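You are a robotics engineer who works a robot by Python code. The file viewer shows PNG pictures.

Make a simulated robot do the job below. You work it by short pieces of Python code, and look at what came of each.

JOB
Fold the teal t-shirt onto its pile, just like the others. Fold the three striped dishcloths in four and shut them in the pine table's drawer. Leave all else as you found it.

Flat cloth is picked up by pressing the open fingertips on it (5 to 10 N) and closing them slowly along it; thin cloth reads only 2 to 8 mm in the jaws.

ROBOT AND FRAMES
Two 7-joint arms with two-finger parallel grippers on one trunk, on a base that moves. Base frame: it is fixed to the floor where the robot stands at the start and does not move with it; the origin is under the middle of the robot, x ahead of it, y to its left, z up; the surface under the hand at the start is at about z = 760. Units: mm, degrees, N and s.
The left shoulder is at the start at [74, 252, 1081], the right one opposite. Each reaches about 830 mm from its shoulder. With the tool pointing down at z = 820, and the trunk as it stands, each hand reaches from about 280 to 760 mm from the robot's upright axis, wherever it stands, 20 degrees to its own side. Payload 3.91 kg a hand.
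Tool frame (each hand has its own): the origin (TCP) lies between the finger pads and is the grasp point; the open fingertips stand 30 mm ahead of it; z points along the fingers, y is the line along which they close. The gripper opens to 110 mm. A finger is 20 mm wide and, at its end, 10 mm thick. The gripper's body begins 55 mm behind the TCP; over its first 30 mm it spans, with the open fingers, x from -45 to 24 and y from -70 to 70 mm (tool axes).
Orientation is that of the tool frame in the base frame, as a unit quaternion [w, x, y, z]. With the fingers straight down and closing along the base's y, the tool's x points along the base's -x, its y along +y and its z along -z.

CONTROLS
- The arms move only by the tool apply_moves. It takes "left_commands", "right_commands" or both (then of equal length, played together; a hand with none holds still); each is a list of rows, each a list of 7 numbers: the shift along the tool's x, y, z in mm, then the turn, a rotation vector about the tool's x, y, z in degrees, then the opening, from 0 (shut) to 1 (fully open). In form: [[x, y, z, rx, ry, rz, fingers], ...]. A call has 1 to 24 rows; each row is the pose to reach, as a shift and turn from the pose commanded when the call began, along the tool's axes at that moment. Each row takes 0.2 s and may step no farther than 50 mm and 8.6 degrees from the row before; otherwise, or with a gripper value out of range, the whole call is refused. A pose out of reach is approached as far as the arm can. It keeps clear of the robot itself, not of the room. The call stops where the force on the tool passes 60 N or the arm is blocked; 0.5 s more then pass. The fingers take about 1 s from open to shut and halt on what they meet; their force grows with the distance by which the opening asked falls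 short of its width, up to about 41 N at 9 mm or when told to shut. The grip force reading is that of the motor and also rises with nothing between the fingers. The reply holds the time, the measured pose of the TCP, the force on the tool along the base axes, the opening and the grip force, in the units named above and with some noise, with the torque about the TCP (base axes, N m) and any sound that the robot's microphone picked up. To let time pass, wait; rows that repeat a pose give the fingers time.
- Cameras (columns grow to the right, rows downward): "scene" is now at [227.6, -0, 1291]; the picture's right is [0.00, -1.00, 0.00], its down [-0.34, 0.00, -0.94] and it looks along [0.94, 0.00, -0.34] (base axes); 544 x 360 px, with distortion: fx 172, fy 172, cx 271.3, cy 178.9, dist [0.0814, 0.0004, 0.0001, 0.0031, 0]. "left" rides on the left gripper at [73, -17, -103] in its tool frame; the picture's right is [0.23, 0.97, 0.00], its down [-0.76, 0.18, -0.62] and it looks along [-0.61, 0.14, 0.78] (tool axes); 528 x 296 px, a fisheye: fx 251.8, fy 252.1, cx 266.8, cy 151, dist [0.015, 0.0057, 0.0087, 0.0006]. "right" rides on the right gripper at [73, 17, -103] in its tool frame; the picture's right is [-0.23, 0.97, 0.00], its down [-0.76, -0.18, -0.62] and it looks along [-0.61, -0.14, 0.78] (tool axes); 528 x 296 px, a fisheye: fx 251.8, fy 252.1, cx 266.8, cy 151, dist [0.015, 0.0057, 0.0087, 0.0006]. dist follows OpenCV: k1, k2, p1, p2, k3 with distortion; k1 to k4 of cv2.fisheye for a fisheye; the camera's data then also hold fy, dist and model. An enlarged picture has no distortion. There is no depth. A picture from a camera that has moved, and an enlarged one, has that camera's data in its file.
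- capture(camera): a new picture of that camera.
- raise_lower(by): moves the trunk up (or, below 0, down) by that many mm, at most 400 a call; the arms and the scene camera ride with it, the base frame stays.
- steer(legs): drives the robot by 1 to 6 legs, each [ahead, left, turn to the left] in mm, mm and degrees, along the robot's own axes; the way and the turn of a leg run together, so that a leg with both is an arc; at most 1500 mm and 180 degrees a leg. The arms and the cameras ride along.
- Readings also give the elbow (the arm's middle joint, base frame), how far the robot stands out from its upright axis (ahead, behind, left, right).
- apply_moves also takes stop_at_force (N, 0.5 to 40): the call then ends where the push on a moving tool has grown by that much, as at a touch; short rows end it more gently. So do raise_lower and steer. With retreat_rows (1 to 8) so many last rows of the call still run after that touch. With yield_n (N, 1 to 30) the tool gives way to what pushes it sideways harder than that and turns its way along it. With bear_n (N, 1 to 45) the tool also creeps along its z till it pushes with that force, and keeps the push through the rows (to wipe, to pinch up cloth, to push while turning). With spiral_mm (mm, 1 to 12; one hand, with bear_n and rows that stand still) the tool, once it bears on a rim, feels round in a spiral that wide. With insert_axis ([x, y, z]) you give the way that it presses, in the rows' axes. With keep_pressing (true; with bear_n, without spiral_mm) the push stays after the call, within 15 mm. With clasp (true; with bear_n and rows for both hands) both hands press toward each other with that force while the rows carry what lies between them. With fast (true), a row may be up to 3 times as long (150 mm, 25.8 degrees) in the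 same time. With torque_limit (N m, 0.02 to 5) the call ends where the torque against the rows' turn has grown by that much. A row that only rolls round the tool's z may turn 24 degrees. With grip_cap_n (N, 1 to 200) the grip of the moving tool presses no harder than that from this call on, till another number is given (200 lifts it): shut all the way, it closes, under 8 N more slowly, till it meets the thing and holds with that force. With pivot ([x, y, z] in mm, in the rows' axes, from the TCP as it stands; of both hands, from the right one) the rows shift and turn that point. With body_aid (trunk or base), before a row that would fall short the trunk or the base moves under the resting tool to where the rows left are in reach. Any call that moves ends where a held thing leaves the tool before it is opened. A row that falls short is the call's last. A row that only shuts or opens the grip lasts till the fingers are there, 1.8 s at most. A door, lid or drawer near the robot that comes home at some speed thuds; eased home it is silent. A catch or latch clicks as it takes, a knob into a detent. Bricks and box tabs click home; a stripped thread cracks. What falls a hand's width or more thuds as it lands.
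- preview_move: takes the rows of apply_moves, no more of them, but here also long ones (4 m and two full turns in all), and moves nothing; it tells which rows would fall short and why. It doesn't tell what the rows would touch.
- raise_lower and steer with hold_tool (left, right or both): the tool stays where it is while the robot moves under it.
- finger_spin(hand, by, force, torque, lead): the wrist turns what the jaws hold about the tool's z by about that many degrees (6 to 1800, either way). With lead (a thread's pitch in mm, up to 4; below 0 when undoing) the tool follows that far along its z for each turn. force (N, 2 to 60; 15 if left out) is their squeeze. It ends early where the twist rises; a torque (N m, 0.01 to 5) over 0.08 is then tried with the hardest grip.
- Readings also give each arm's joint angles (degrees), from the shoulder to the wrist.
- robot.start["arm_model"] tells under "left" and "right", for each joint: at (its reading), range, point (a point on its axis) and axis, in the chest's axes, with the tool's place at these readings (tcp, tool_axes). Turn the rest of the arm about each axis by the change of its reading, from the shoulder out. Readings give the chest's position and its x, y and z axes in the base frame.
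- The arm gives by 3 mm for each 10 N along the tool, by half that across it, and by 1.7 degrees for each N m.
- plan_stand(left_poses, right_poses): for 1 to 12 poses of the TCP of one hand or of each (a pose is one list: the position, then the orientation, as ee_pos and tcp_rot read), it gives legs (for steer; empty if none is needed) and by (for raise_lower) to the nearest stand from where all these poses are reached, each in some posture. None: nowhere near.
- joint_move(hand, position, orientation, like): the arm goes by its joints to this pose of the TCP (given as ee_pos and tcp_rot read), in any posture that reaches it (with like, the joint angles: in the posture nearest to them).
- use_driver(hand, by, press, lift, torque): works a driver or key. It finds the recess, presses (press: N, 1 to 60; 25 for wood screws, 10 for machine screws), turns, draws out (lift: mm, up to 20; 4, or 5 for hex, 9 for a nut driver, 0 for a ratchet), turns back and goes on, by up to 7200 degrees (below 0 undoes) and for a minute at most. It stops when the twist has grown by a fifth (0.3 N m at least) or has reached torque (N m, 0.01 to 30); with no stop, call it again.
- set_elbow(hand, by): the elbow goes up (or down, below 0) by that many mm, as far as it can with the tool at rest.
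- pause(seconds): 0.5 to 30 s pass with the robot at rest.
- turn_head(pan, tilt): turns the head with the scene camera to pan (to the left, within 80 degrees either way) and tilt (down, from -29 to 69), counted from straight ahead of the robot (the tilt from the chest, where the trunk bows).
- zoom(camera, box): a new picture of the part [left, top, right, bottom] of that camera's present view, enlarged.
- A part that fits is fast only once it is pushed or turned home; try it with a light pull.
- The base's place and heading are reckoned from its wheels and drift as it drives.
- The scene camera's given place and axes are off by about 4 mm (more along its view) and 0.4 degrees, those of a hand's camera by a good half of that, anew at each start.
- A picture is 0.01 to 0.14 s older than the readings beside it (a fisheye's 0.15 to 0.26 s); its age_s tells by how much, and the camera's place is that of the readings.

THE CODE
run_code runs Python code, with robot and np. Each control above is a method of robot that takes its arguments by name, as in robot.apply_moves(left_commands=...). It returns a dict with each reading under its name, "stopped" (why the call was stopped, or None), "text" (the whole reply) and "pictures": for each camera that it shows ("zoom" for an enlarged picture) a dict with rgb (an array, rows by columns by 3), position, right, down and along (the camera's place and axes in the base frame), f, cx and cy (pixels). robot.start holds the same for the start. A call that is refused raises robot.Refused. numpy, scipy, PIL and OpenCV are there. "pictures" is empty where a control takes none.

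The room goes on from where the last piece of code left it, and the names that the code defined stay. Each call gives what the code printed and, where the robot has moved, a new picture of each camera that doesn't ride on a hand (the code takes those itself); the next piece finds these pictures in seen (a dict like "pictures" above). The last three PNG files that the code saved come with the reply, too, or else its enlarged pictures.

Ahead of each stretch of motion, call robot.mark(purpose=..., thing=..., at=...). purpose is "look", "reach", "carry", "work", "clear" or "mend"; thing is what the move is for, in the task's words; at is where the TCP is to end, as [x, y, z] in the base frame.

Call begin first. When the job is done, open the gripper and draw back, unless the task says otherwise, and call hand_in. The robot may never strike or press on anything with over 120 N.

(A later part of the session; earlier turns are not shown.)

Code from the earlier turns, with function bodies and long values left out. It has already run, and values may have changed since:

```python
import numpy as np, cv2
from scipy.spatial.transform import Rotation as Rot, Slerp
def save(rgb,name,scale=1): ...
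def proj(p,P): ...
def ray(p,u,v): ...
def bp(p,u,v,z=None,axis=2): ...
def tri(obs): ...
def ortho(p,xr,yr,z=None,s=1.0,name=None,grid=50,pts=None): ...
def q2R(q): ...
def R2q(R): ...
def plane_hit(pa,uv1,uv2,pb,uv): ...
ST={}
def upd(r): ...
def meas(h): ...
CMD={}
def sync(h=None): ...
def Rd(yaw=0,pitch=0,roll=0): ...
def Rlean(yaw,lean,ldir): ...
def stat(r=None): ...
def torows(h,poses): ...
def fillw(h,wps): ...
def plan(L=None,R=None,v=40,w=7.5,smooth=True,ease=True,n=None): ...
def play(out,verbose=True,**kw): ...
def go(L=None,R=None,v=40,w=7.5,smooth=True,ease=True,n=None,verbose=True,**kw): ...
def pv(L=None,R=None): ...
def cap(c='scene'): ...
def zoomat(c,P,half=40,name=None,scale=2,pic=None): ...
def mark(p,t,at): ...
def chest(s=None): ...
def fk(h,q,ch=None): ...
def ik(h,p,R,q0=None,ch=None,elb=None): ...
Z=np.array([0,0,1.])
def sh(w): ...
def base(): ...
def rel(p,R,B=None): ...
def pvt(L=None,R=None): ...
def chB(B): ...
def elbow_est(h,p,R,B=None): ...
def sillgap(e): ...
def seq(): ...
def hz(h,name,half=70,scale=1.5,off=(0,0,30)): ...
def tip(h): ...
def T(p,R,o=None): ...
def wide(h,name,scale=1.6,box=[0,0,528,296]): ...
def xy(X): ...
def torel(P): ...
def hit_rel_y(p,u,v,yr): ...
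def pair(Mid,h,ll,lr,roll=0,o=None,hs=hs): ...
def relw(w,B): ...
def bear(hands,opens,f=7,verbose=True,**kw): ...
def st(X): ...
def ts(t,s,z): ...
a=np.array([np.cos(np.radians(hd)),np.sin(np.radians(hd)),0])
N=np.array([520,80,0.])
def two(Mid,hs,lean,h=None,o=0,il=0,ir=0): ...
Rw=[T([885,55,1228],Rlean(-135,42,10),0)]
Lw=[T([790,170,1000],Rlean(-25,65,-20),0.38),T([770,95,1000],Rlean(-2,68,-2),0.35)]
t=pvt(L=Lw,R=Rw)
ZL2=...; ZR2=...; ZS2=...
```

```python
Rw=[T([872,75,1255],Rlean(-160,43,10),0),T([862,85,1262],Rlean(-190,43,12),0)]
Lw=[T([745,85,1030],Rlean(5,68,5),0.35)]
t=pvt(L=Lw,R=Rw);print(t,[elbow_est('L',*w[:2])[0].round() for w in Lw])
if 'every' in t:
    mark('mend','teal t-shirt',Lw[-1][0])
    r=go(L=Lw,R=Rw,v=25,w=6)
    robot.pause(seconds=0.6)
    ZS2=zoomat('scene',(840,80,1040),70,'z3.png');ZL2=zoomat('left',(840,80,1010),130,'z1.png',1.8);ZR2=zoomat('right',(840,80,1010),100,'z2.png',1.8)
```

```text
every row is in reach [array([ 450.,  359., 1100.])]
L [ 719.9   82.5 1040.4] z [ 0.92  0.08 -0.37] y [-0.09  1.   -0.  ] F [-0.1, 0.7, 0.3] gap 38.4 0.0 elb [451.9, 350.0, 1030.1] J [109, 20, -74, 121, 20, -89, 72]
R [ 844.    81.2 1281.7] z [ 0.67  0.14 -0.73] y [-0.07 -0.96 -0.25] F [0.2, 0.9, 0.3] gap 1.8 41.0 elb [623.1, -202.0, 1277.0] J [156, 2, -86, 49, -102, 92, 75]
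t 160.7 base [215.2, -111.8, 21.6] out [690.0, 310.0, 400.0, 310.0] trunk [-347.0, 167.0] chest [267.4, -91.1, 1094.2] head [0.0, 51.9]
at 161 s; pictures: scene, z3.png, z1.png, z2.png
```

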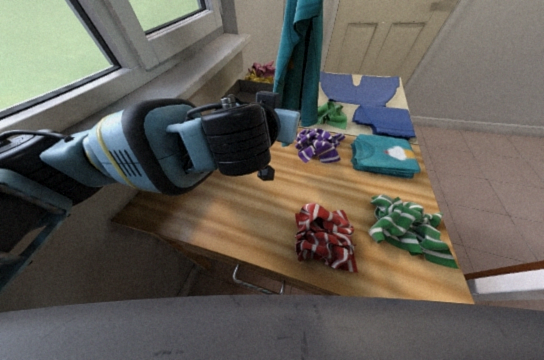

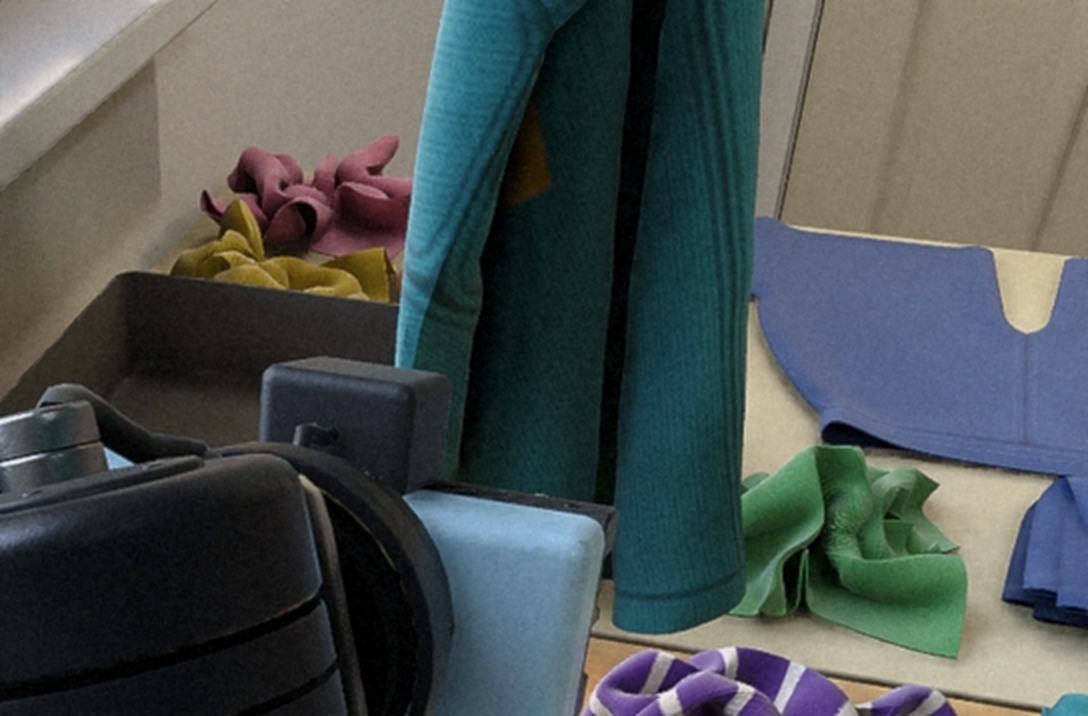

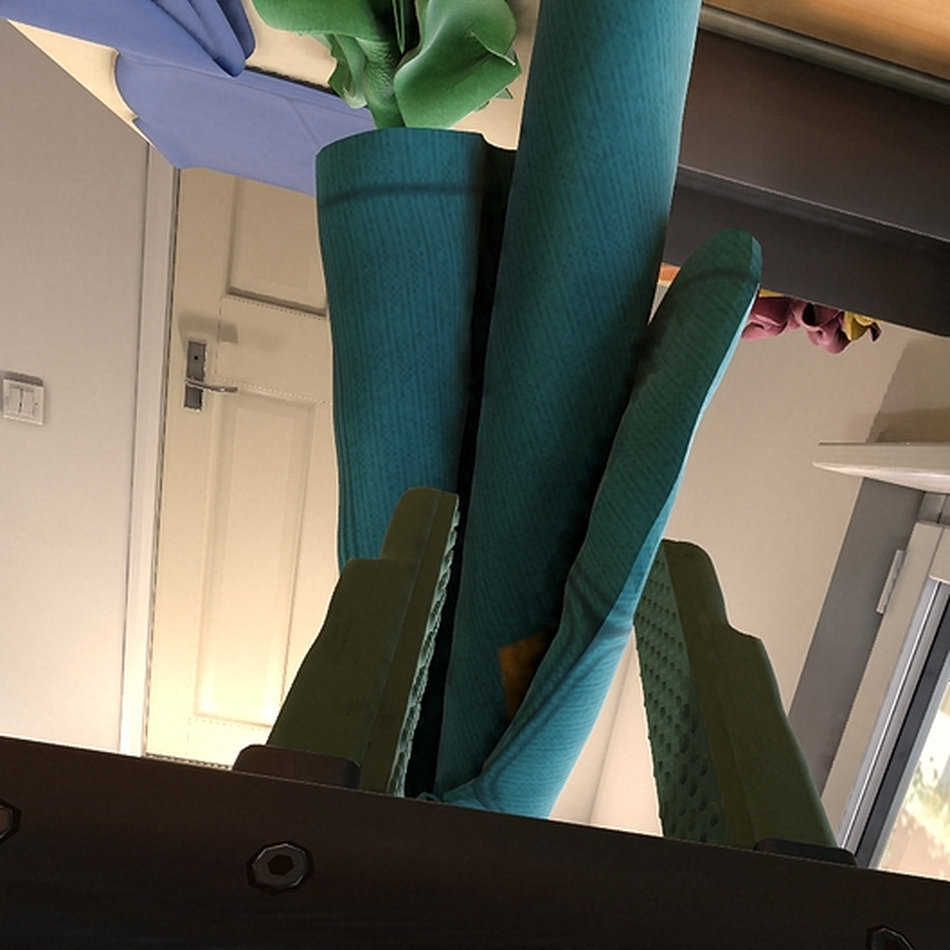

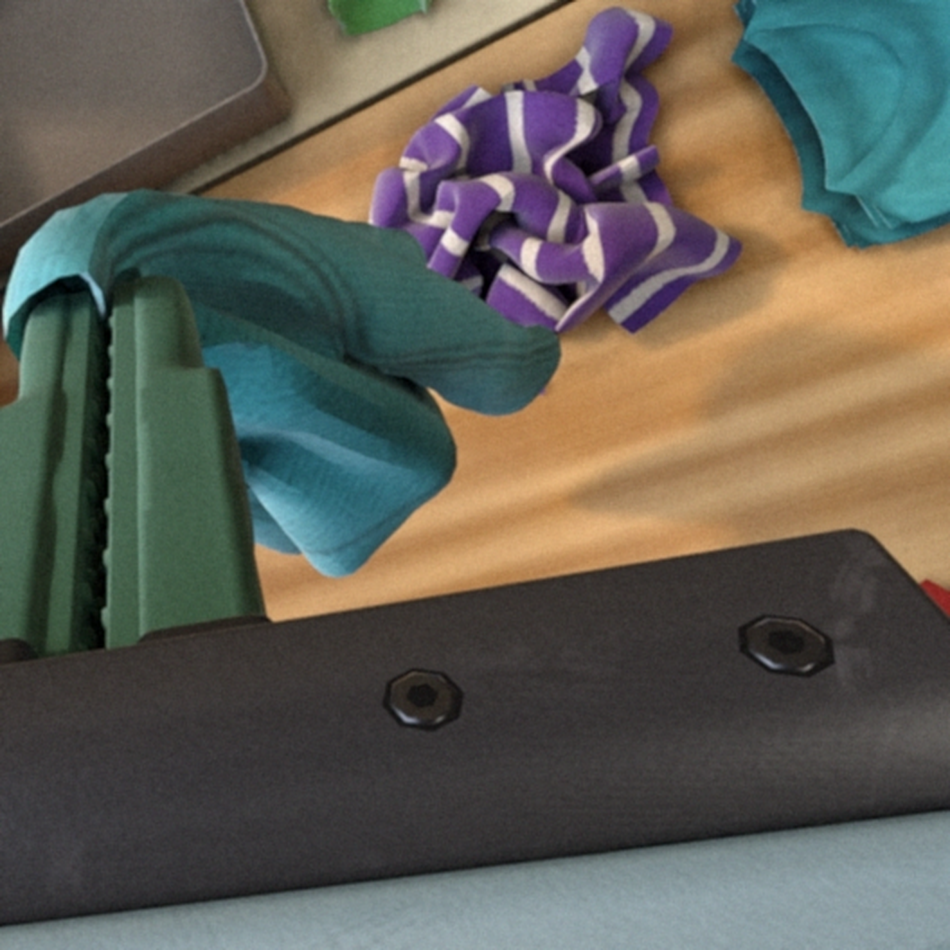

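```python
p,R=CMD['L']
for k,obs in dict(edge=[(ZS2,479/2,305/2),(ZL2,570/1.8,590/1.8)],ridge=[(ZS2,425/2,315/2),(ZL2,612/1.8,618/1.8)],cup=[(ZS2,550/2,190/2),(ZL2,499/1.8,645/1.8)],hem=[(ZS2,618/2,598/2),(ZL2,478/1.8,188/1.8)]).items():
    X,e=tri(obs);print(k,X.round(),e,R.inv().apply(X-tip('L')).round())
print([bp(ZR2,275/1.8,550/1.8,z).round()[:2].tolist() for z in (1120,1060,1000,940)])
for x in (800,815,830,845):
    o,d=ray(ZL2,603/1.8,560/1.8);B=o+d*(x-o[0])/d[0];o,d=ray(ZL2,650/1.8,440/1.8);C=o+d*(x+10-o[0])/d[0];print(B.round(),C.round())
```

```text
edge [ 834.  106. 1051.] [4.4, 4.4] [-54.  13.  76.]
ridge [ 814.  116. 1054.] [4.2, 4.2] [-49.  25.  57.]
cup [ 853.   90. 1079.] [3.2, 3.2] [-86.  -4.  82.]
hem [881.  57. 931.] [4.4, 4.4] [ 42. -40. 161.]
[[827.0, 108.0], [827.0, 124.0], [826.0, 140.0], [826.0, 156.0]]
[ 800.  110. 1036.] [ 810.  118. 1001.]
[ 815.  114. 1038.] [ 825.  123. 1001.]
[ 830.  118. 1040.] [ 840.  127. 1000.]
[ 845.  122. 1042.] [855. 131. 999.]
at 161 s; pictures: none, as the robot has not moved
```

```python
Rg=Rlean(10,72,10);zg=Rg.apply([0,0,1]);E=np.array([824,119,1040.])
Lw=[T(E-35*zg,Rg,0.42),T(E+22*zg,Rg,0.42)]
t=pvt(L=Lw);print(t)
if 'every' in t:
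    mark('mend','teal t-shirt',Lw[-1][0])
    r=go(L=Lw,v=20,verbose=False)
    ZL1=zoomat('left',E,110,'z2.png',1.8)
    p=CMD['L'][0]
    r=play({'L':[(p,Rg,0.25),(p,Rg,0.1),(p,Rg,0),(p,Rg,0)]})
    ZL2=zoomat('left',E,110,'z1.png',1.8);ZS2=zoomat('scene',(840,100,1040),70,'z3.png')
```

```text
every row is in reach
L [ 819.4  118.1 1041.9] z [ 0.94  0.16 -0.31] y [-0.17  0.99 -0.  ] F [-0.4, 1.1, 0.4] gap 3.0 7.5 elb [466.2, 332.2, 1034.0] J [110, 16, -75, 100, 15, -75, 70]
R [ 843.9   81.2 1281.8] z [ 0.67  0.14 -0.73] y [-0.07 -0.97 -0.25] F [0.1, 0.6, 0.2] gap 1.8 40.5 elb [623.1, -202.0, 1277.0] J [156, 2, -86, 49, -102, 92, 75]
t 170.2 base [215.2, -111.8, 21.6] out [690.0, 310.0, 380.0, 310.0] trunk [-347.0, 167.0] chest [267.4, -91.0, 1094.2] head [0.0, 51.9]
at 170 s; pictures: scene, z2.png, z1.png, z3.png
```

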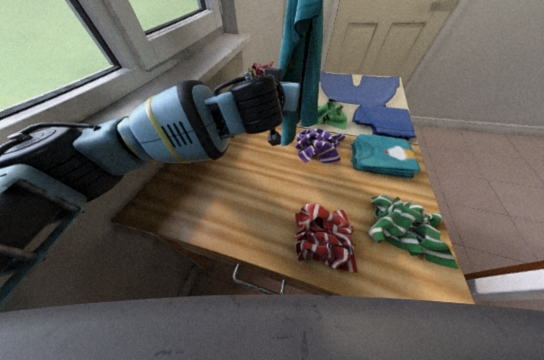

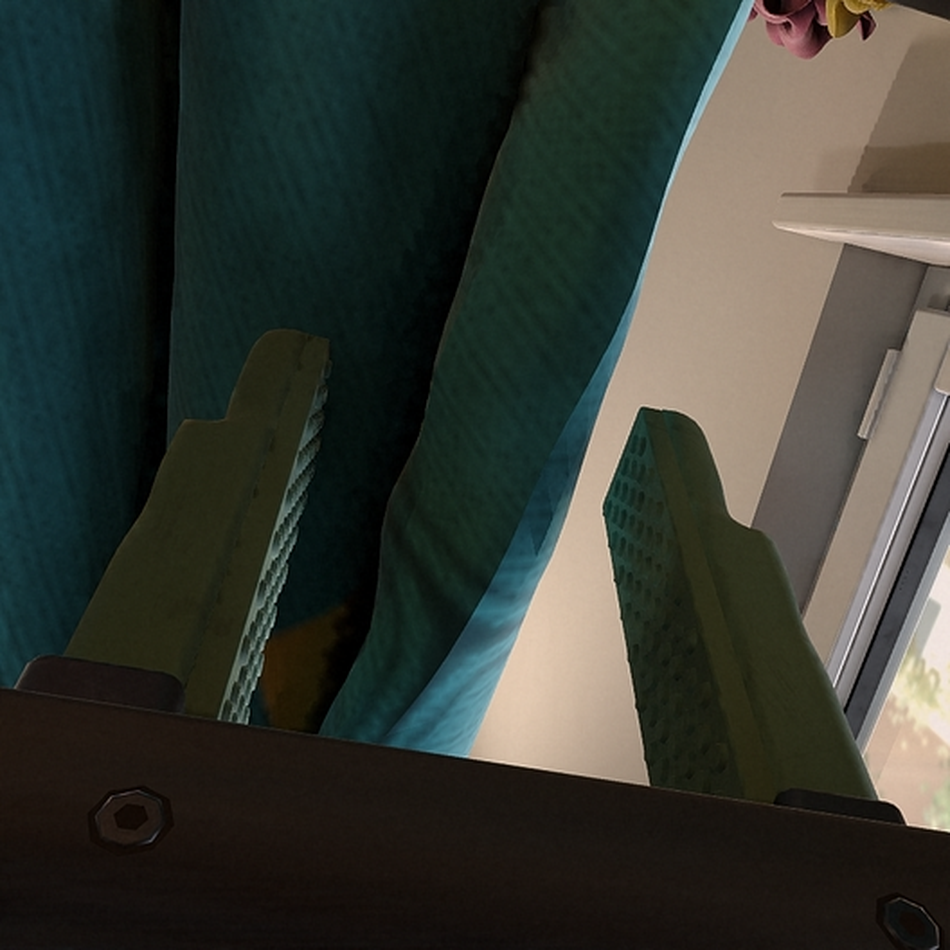

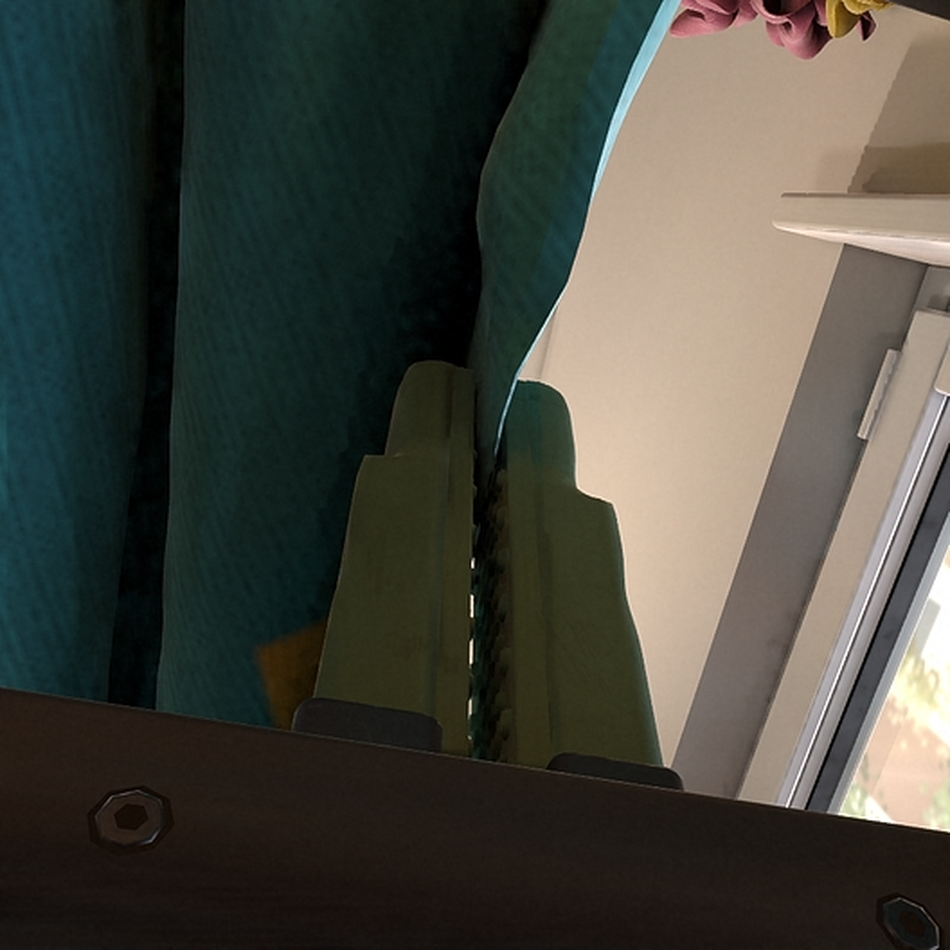

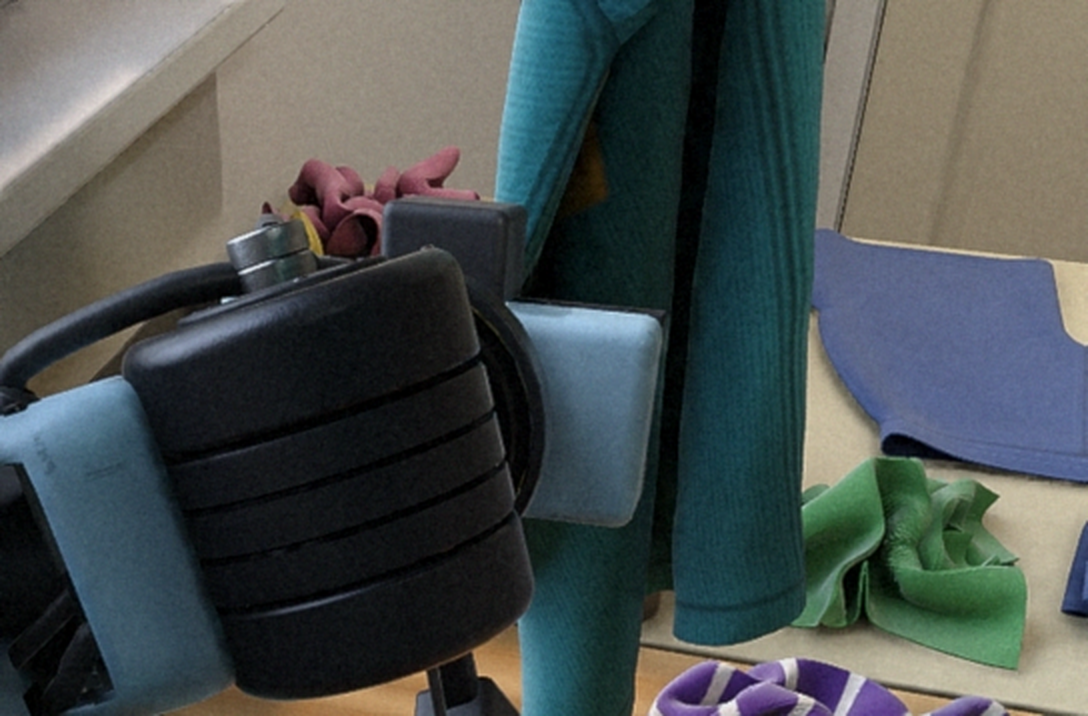

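```python
w=two(N+(66+345)*a+1150*Z,130,52)
Lw=[T([825,190,1055],Rlean(-20,66,-5),0),T([830,275,1095],Rlean(-48,58,5),0),w[0]]
Rw=[T([885,90,1240],Rlean(-150,44,14),0),T([918,100,1200],Rlean(-108,48,18),0),w[1]]
t=pvt(L=Lw,R=Rw);print(t,[elbow_est('L',*w_[:2])[0].round() for w_ in Lw])
if 'every' in t:
    mark('mend','teal t-shirt',Rw[-1][0])
    r=go(L=Lw,R=Rw,v=25,w=7)
    ZS2=zoomat('scene',(900,235,1020),130,'z3.png');hz('L','z1.png',130)
```

```text
every row is in reach [array([ 398.,  409., 1116.]), array([ 387.,  411., 1152.]), array([ 414.,  374., 1189.])]
L [ 832.3  345.8 1167. ] z [ 0.73  0.29 -0.62] y [0.57 0.23 0.79] F [-0.3, 0.8, 0.2] gap 3.0 7.2 elb [411.0, 376.0, 1193.1] J [141, 27, -89, 69, 67, -68, -43]
R [ 929.   105.1 1166.3] z [ 0.73  0.3  -0.61] y [0.57 0.23 0.79] F [0.0, 0.8, 0.2] gap 1.8 41.1 elb [667.1, -227.2, 1221.0] J [146, 8, -98, 58, -107, 65, -34]
t 174.3 base [215.2, -111.8, 21.6] out [780.0, 310.0, 440.0, 350.0] trunk [-347.0, 167.0] chest [267.5, -90.9, 1093.6] head [0.0, 51.9]
at 176 s; pictures: scene, z3.png, z1.png
```

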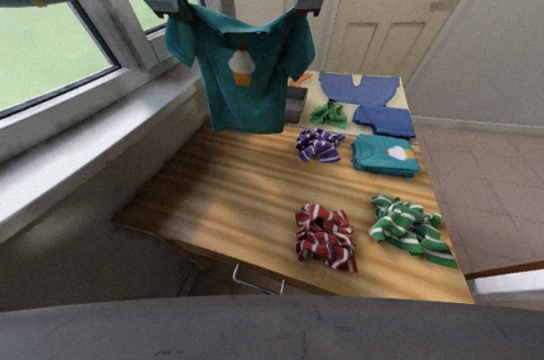

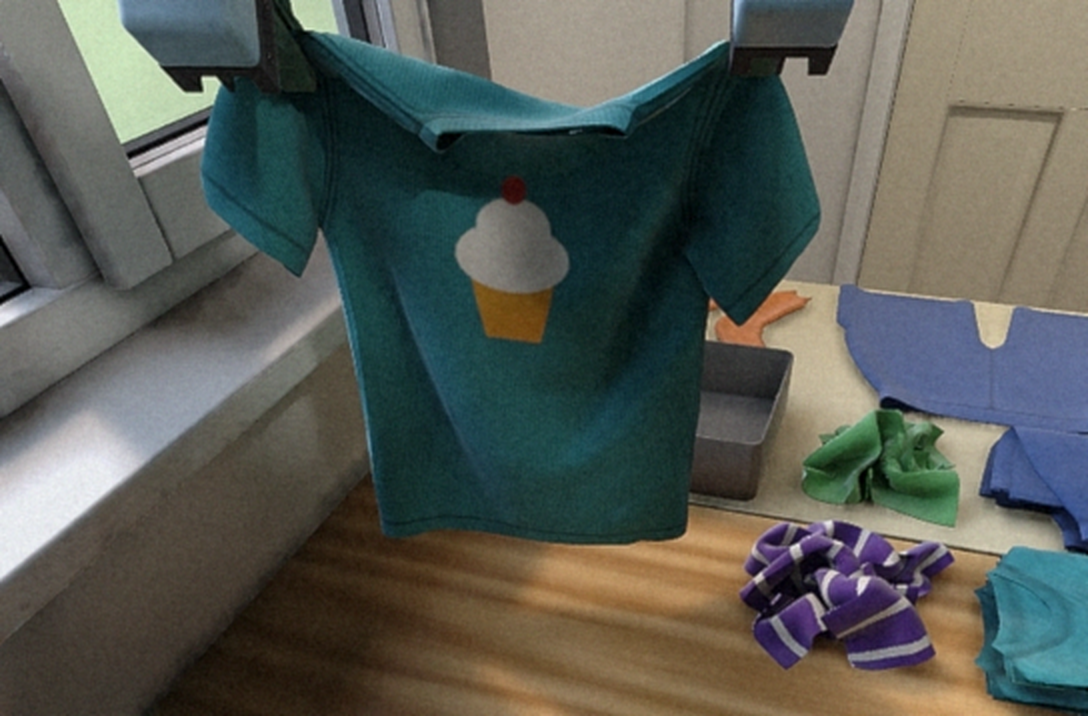

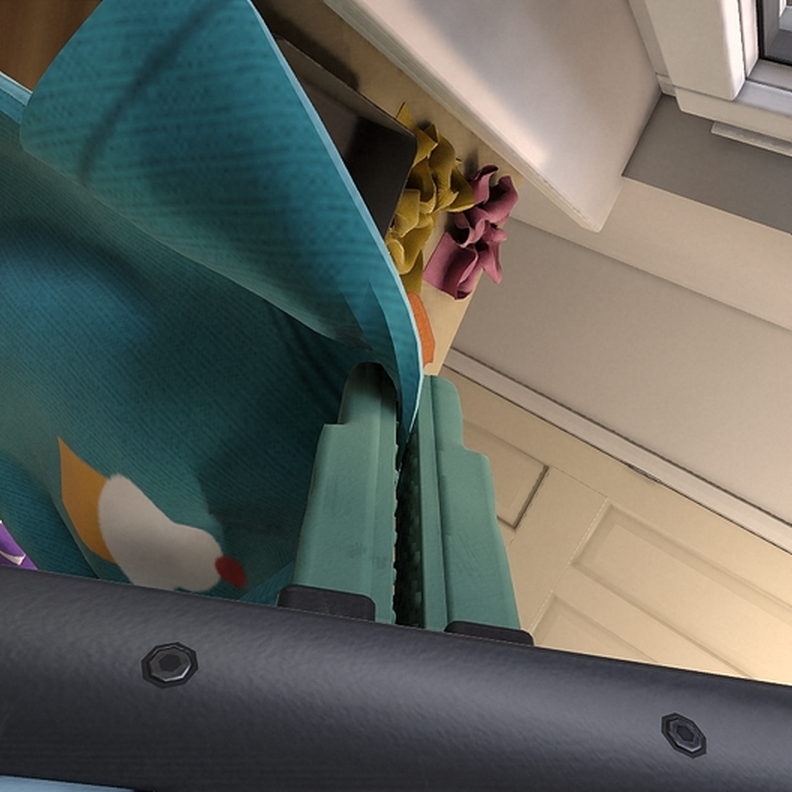

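```python
HS=139
layA=[(418,1108,52),(385,1075,52),(300,990,48),(225,915,44)]
layB=[(150,850,40),(95,818,38),(54,808,36),(66,786,34)]
wA=[two(N+X*a+z*Z,HS,l) for X,z,l in layA];wB=[two(N+X*a+z*Z,HS,l) for X,z,l in layB]
print(pvt(L=[w[0] for w in wA+wB],R=[w[1] for w in wA+wB]))
q=np.array(ST['left_joint angles'])
for w in wA+wB:
    e0,d=elbow_est('L',*w[0][:2]);q,e,ea,el=ik('L',w[0][0],w[0][1],q,elb=np.array([e0[0]+40,330,1230]))
    print(e0.round(),round(d),'| up',el.round(),q.round(),round(e,1),'| R',elbow_est('R',*w[1][:2])[0].round())
```

```text
left: row 7 (row 7: joint 4 at its end (1 is at the shoulder); short by 32.0 mm and 1.0 degrees
[ 411.  386. 1167.] 552 | up [ 395.  365. 1236.] [ 153.   26. -118.   72.   81.  -51.  -36.] 0.0 | R [ 688. -232. 1167.]
[ 390.  409. 1150.] 512 | up [ 373.  370. 1256.] [ 159.   28. -128.   85.   77.  -46.  -23.] 0.0 | R [ 699. -261. 1150.]
[ 350.  442. 1112.] 424 | up [ 346.  374. 1275.] [ 165.   30. -141.  108.   64.  -43.    1.] 0.0 | R [ 709. -303. 1111.]
[ 322.  456. 1076.] 357 | up [ 348.  378. 1270.] [ 165.   30. -147.  123.   50.  -46.   20.] 0.0 | R [ 710. -320. 1077.]
[ 301.  462. 1043.] 302 | up [ 358.  397. 1233.] [ 157.   33. -147.  135.   39.  -56.   31.] 0.0 | R [ 708. -323. 1045.]
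[ 288.  463. 1024.] 263 | up [ 367.  407. 1203.] [ 151.   34. -147.  143.   32.  -64.   37.] 0.0 | R [ 706. -316. 1028.]
[ 284.  463. 1018.] 234 | up [ 381.  401. 1193.] [ 148.   32. -147.  144.   32.  -66.   39.] 19.3 | R [ 705. -305. 1023.]
[ 284.  462. 1009.] 258 | up [ 377.  411. 1175.] [ 145.   34. -147.  144.   30.  -66.   38.] 0.0 | R [ 703. -312. 1014.]
at 176 s; pictures: scene
```

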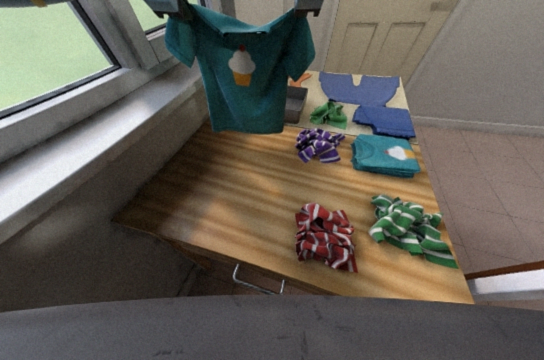

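```python
mark('mend','teal t-shirt',wB[-1][1][0])
wA=[two(N+X*a+z*Z,hs_,l) for X,z,l,hs_ in [(422,1120,52,135),(400,1088,52,138),(350,1043,50,139),(295,988,48,139)]]
r=go(L=[w[0] for w in wA],R=[w[1] for w in wA],v=25)
b,hb=base();B6=(135,-205,21.6)
T2=Rot.from_euler('z',-hb,degrees=True).apply(np.array([B6[0],B6[1],0])-b)
print([(elbow_est('L',*w[0][:2],B6)[0].round().tolist(),elbow_est('R',*w[1][:2],B6)[0].round().tolist()) for w in [wA[-1]]+wB])
t=pvt(L=[relw(w[0],B6) for w in [wA[-1]]+wB],R=[relw(w[1],B6) for w in [wA[-1]]+wB]);print(t)
ZS2=zoomat('scene',(800,200,880),130,'z3.png')
```

```text
L [ 722.3  311.2 1006.6] z [ 0.69  0.28 -0.67] y [0.62 0.25 0.74] F [-0.2, 0.3, -0.2] gap 3.0 6.7 elb [344.0, 441.9, 1132.9] J [132, 45, -96, 109, 53, -70, -17]
R [ 826.3   53.5 1006.5] z [ 0.69  0.28 -0.67] y [0.62 0.25 0.75] F [0.1, 1.1, 0.7] gap 1.8 40.3 elb [695.1, -304.1, 1183.2] J [140, 23, -106, 101, -122, 70, -2]
t 178.8 base [215.2, -111.9, 21.6] out [660.0, 310.0, 530.0, 420.0] trunk [-347.0, 167.0] chest [267.2, -90.8, 1093.7] head [0.0, 51.9]
[([295.0, 333.0, 1110.0], [607.0, -291.0, 1110.0]), ([216.0, 371.0, 1046.0], [622.0, -348.0, 1047.0]), ([189.0, 377.0, 1030.0], [621.0, -355.0, 1032.0]), ([170.0, 380.0, 1026.0], [621.0, -357.0, 1028.0]), ([179.0, 376.0, 1017.0], [619.0, -356.0, 1019.0])]
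every row is in reach
at 180 s; pictures: scene, z3.png
```

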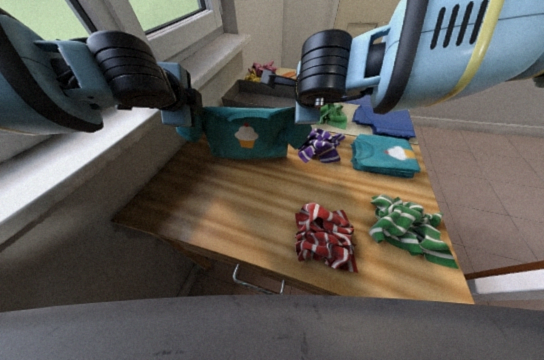

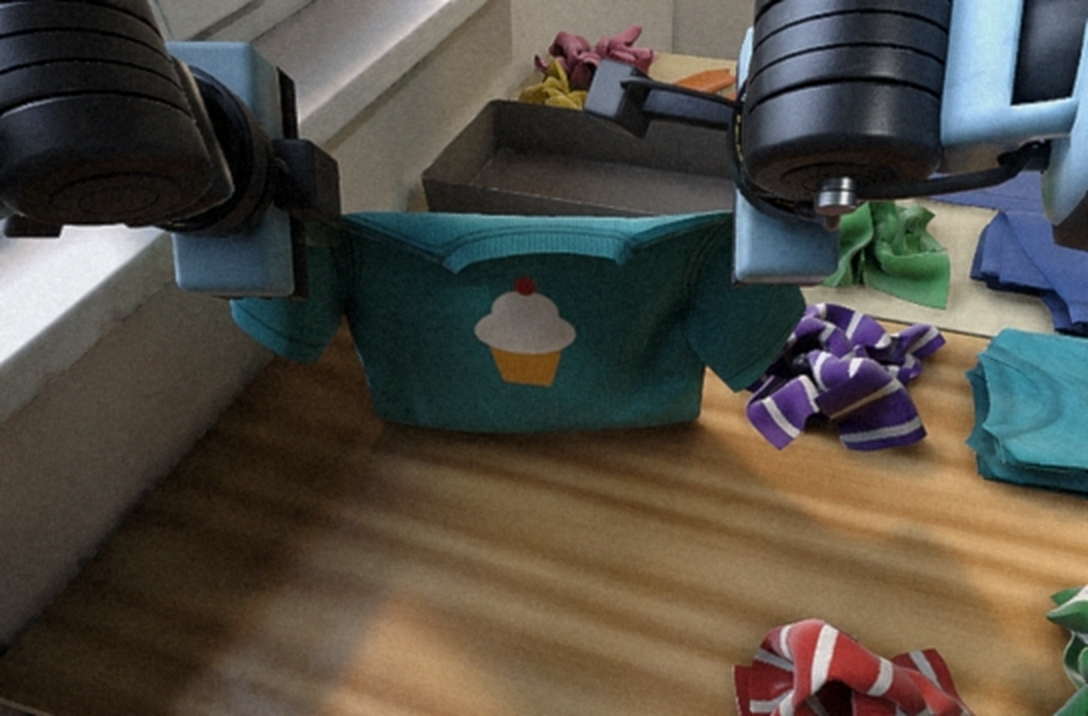

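```python
B6=(135,-228,21.6)
T2=Rot.from_euler('z',-hb,degrees=True).apply(np.array([B6[0],B6[1],0])-b)
r=upd(robot.steer(legs=[[float(T2[0]),float(T2[1]),0]],hold_tool='both'));sync();stat(r)
layB=[(215,912,45),(140,848,42),(90,824,40),(52,818,40)]
wB=[two(N+X*a+z*Z,HS,l) for X,z,l in layB]
t=pvt(L=[w[0] for w in wB],R=[w[1] for w in wB]);print(t)
if 'every' in t:
    r=go(L=[w[0] for w in wB],R=[w[1] for w in wB],v=25)
    ZS2=zoomat('scene',(700,150,770),130,'z3.png');W2=wide('R','z2.png');W1=wide('L','z1.png')
```

```text
L [ 723.3  310.9 1006.5] z [ 0.69  0.28 -0.67] y [0.62 0.25 0.75] F [-0.1, 1.0, 0.0] gap 3.0 7.1 elb [289.0, 312.9, 1121.9] J [129, 40, -95, 78, 62, -55, -41]
R [ 827.1   54.3 1005.7] z [ 0.69  0.28 -0.67] y [0.62 0.25 0.75] F [-0.1, 0.8, 0.5] gap 1.8 41.1 elb [591.0, -288.8, 1146.0] J [133, 0, -103, 56, -115, 60, -22]
t 183.7 base [134.9, -226.0, 21.8] out [780.0, 310.0, 520.0, 310.0] trunk [-347.0, 167.0] chest [188.4, -207.8, 1093.6] head [0.0, 51.9]
every row is in reach
L [499.6 222.1 838.6] z [ 0.59  0.24 -0.77] y [0.71 0.29 0.64] F [-0.1, 0.7, 0.1] gap 3.0 7.3 elb [154.0, 364.0, 1059.9] J [115, 65, -103, 130, 35, -65, -10]
R [604.2 -35.8 838.9] z [ 0.59  0.24 -0.77] y [0.71 0.29 0.64] F [0.0, 1.0, 0.6] gap 1.8 40.6 elb [617.0, -338.9, 1099.0] J [125, 9, -112, 110, -132, 79, 21]
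t 187.4 base [134.9, -226.0, 21.8] out [540.0, 310.0, 610.0, 350.0] trunk [-347.0, 167.0] chest [188.6, -207.6, 1092.3] head [0.0, 51.9]
at 188 s; pictures: scene, z3.png, z2.png, z1.png
```

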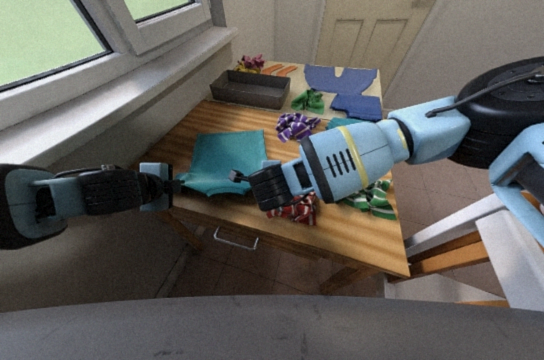

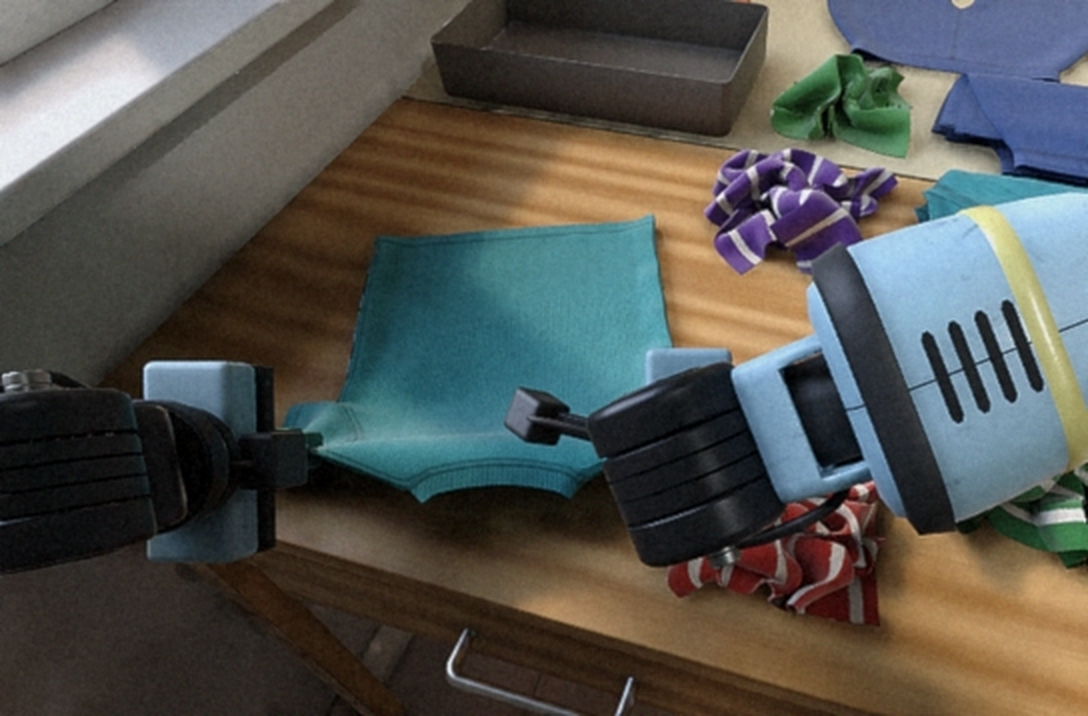

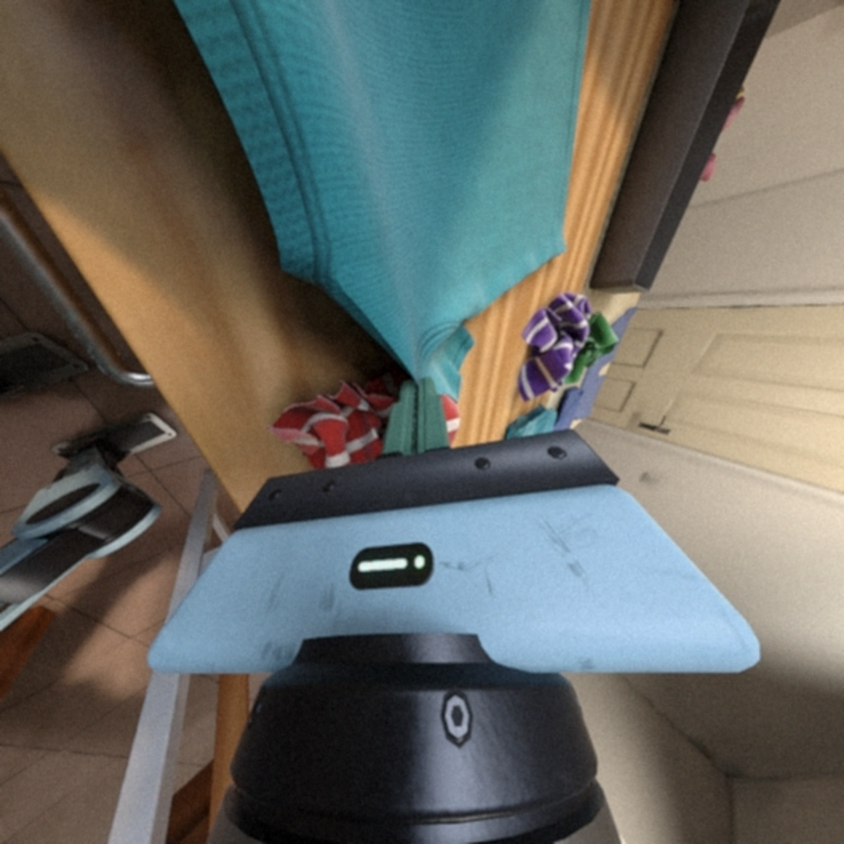

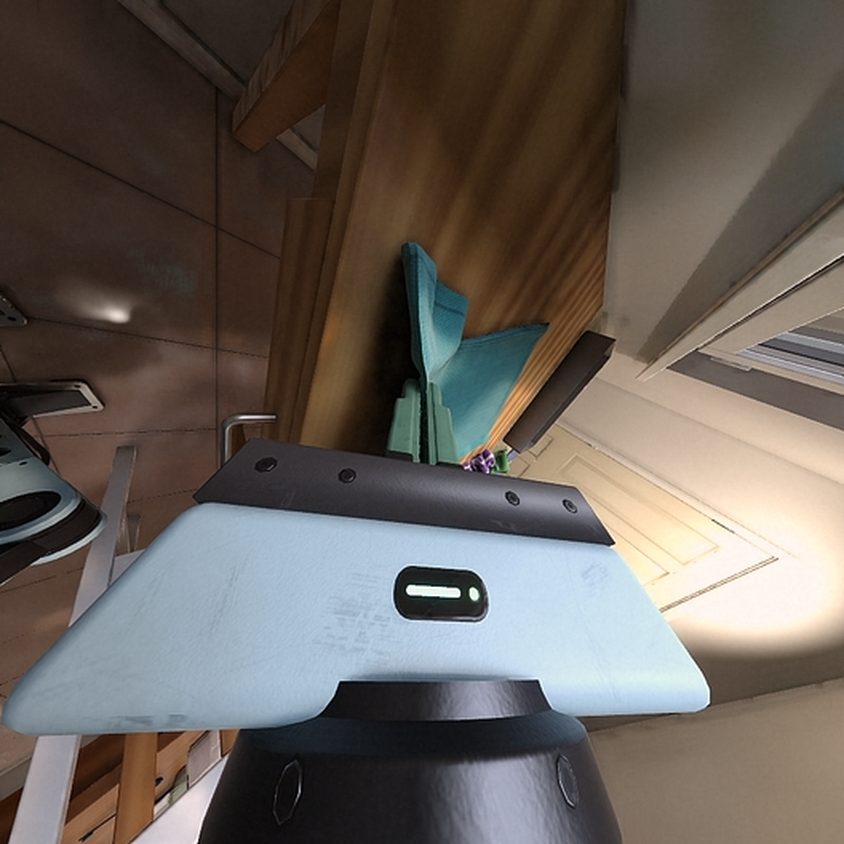

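```python
wl=two(N+55*a+777*Z,HS,40)[0];wr=two(N+54*a+797*Z,HS-1,40)[1]
r=go(L=[wl],R=[wr],v=15,verbose=False)
p,R=CMD['L']
mark('clear','teal t-shirt',p+[-20,0,60])
r=play({'L':[(p+3*Z-3*a,R,0.12),(p+6*Z-8*a,R,0.22),(p+12*Z-16*a,R,0.25)]},verbose=False)
r=go(L=[(p+45*Z-36*a,R,0.25),((560,215,900),Rlean(-50,20,22),0.3),((680,170,900),Rd(-20,10),0.3)])
ZS2=zoomat('scene',(700,150,770),130,'z3.png')
ortho(ZS2,(430,1050),(-150,450),z=764,s=1.6,name='o.png');W2=wide('R','z2.png')
```

```text
L [679.4 170.4 899.9] z [ 0.16 -0.06 -0.98] y [ 0.34  0.94 -0.  ] F [-0.1, 0.2, -0.3] gap 33.3 0.1 elb [351.0, 265.0, 1081.9] J [120, 27, -89, 70, 89, -80, 1]
R [605.4 -34.5 817.9] z [ 0.59  0.24 -0.77] y [0.71 0.29 0.64] F [0.0, 0.7, 0.6] gap 1.8 41.2 elb [617.0, -335.2, 1085.1] J [123, 9, -113, 108, -135, 78, 22]
t 193.1 base [134.9, -226.0, 21.8] out [700.0, 310.0, 440.0, 350.0] trunk [-347.0, 167.0] chest [188.7, -207.5, 1092.7] head [0.0, 51.9]
at 193 s; pictures: scene, z3.png, o.png, z2.png
```

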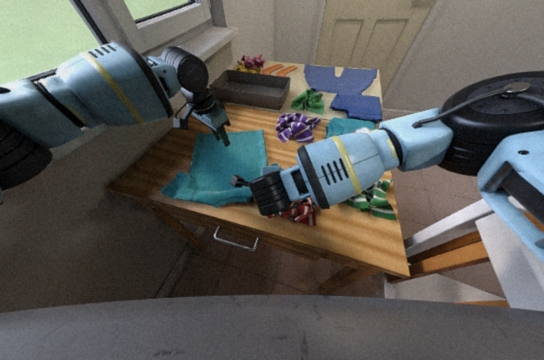

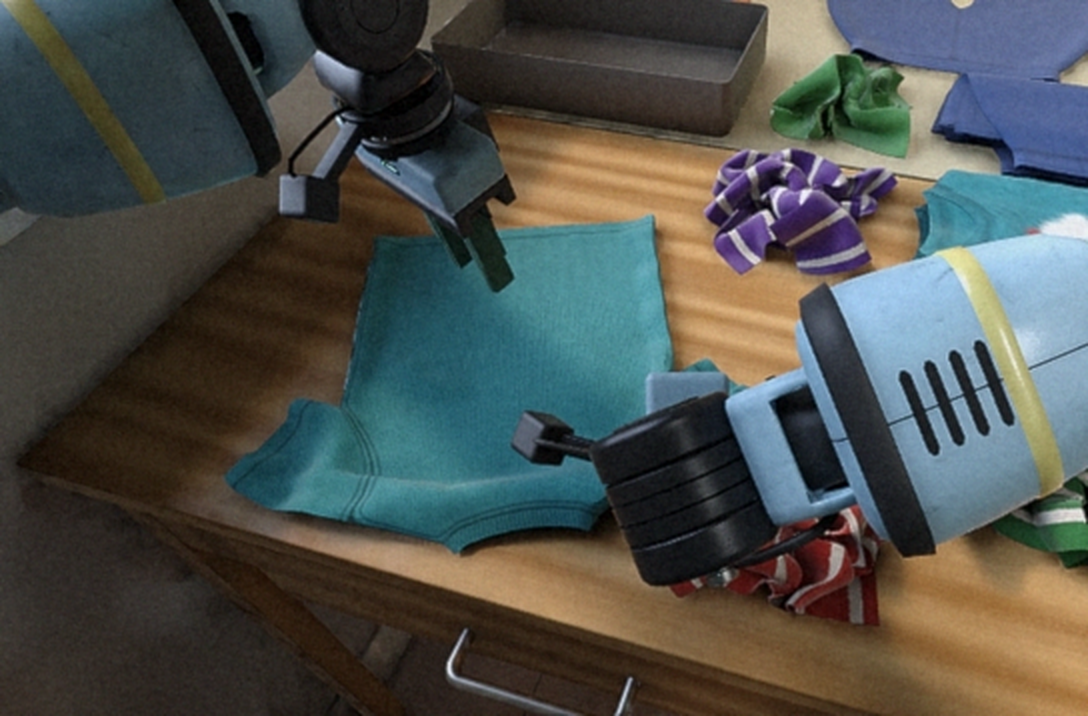

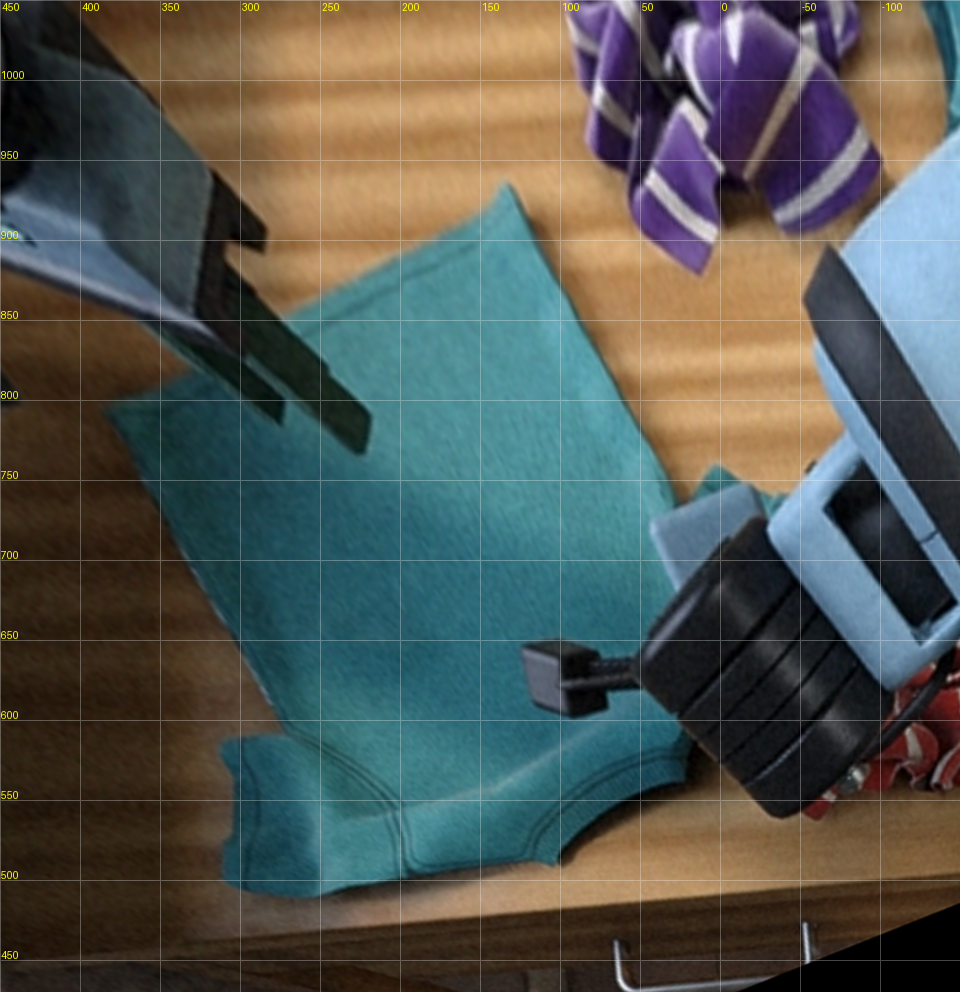

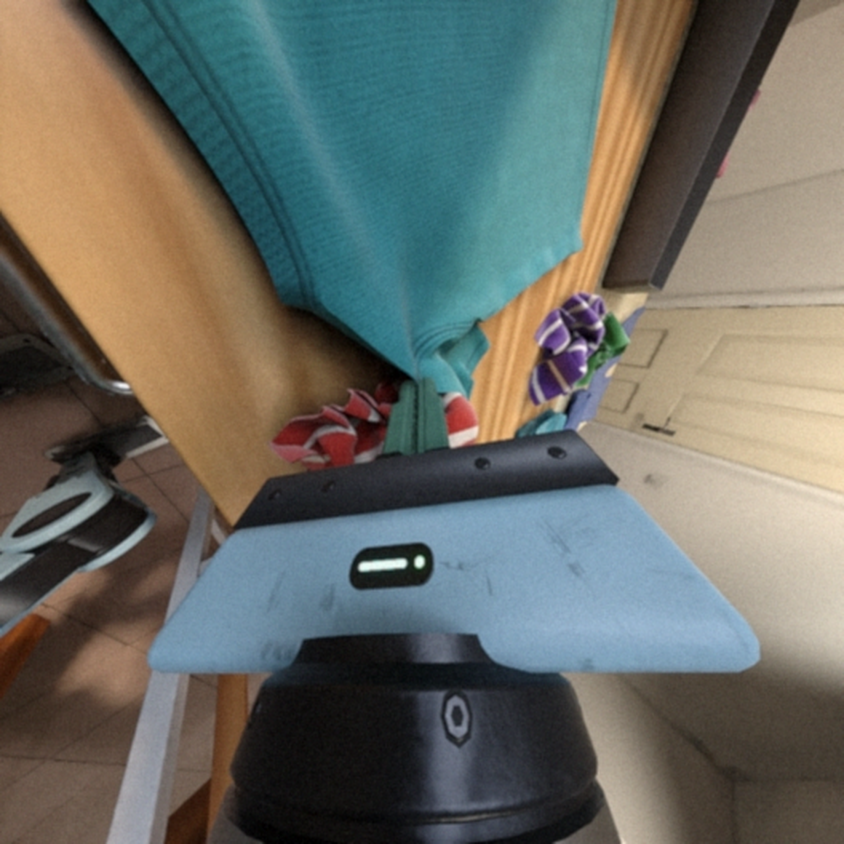

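```python
hd=28;a=np.array([np.cos(np.radians(hd)),np.sin(np.radians(hd)),0]);n=np.array([-a[1],a[0],0])
tR=tip('R');C1=np.array([933,134,0.])
pL=C1+14*n-20*a;B7=(295,-48,16)
Rw=[T(tR+[0,0,2],Rlean(-62,5,28),0)];Lw=[T([730,110,880],Rd(10,18),0.28)]
t=pvt(L=Lw,R=Rw);print(t,pvt(L=[relw(T(pL+800*Z,Rd(hd,22)),B7)],R=[relw(Rw[0],B7)]))
if 'every' in t:
    mark('reach','teal t-shirt',T(pL+775*Z,Rd(hd,22))[0])
    r=go(L=Lw,R=Rw,verbose=False)
    b,hb=base();T2=Rot.from_euler('z',-(hb+B7[2])/2,degrees=True).apply(np.array([B7[0],B7[1],0])-b)
    r=upd(robot.steer(legs=[[float(T2[0]),float(T2[1]),B7[2]-hb]],hold_tool='right'));sync();stat(r)
    r=go(L=[T(pL+812*Z,Rd(hd,22),0.26)])
    CL=cap('left');ortho(CL,(800,1020),(40,260),z=766,s=4,name='o.png',grid=20,pts=[pL]);ZS2=zoomat('scene',(700,150,770),130,'z3.png')
```

```text
every row is in reach every row is in reach
L [912.6 224.7 906. ] z [ 0.31  0.02 -0.95] y [-0.07  1.   -0.  ] F [-0.3, 0.4, 0.2] gap 30.3 0.0 elb [588.1, 377.8, 1090.0] J [122, 19, -91, 70, 79, -75, 41]
R [619.  -28.9 826.6] z [ 0.08  0.04 -1.  ] y [0.88 0.47 0.09] F [-0.2, 0.0, -0.1] gap 1.8 40.7 elb [769.0, -283.8, 1098.0] J [125, 22, -108, 135, -104, 76, 12]
t 200.5 base [295.8, -49.7, 15.7] out [690.0, 310.0, 400.0, 430.0] trunk [-347.0, 167.0] chest [349.9, -35.2, 1093.5] head [0.0, 51.9]
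L [899.6 132.7 836.2] z [ 0.33  0.18 -0.93] y [-0.47  0.88  0.  ] F [-0.3, 0.4, -0.1] gap 30.3 0.1 elb [617.0, 310.1, 1058.0] J [117, 6, -97, 71, 67, -77, 81]
R [619.4 -28.6 826.5] z [ 0.08  0.04 -1.  ] y [0.88 0.47 0.09] F [-0.2, -0.1, -0.2] gap 1.8 41.2 elb [769.0, -283.8, 1098.0] J [125, 22, -108, 135, -104, 76, 12]
t 202.1 base [295.9, -49.6, 15.7] out [650.0, 310.0, 320.0, 430.0] trunk [-347.0, 167.0] chest [350.4, -34.9, 1093.2] head [0.0, 51.9]
at 202 s; pictures: scene, o.png, z3.png
```

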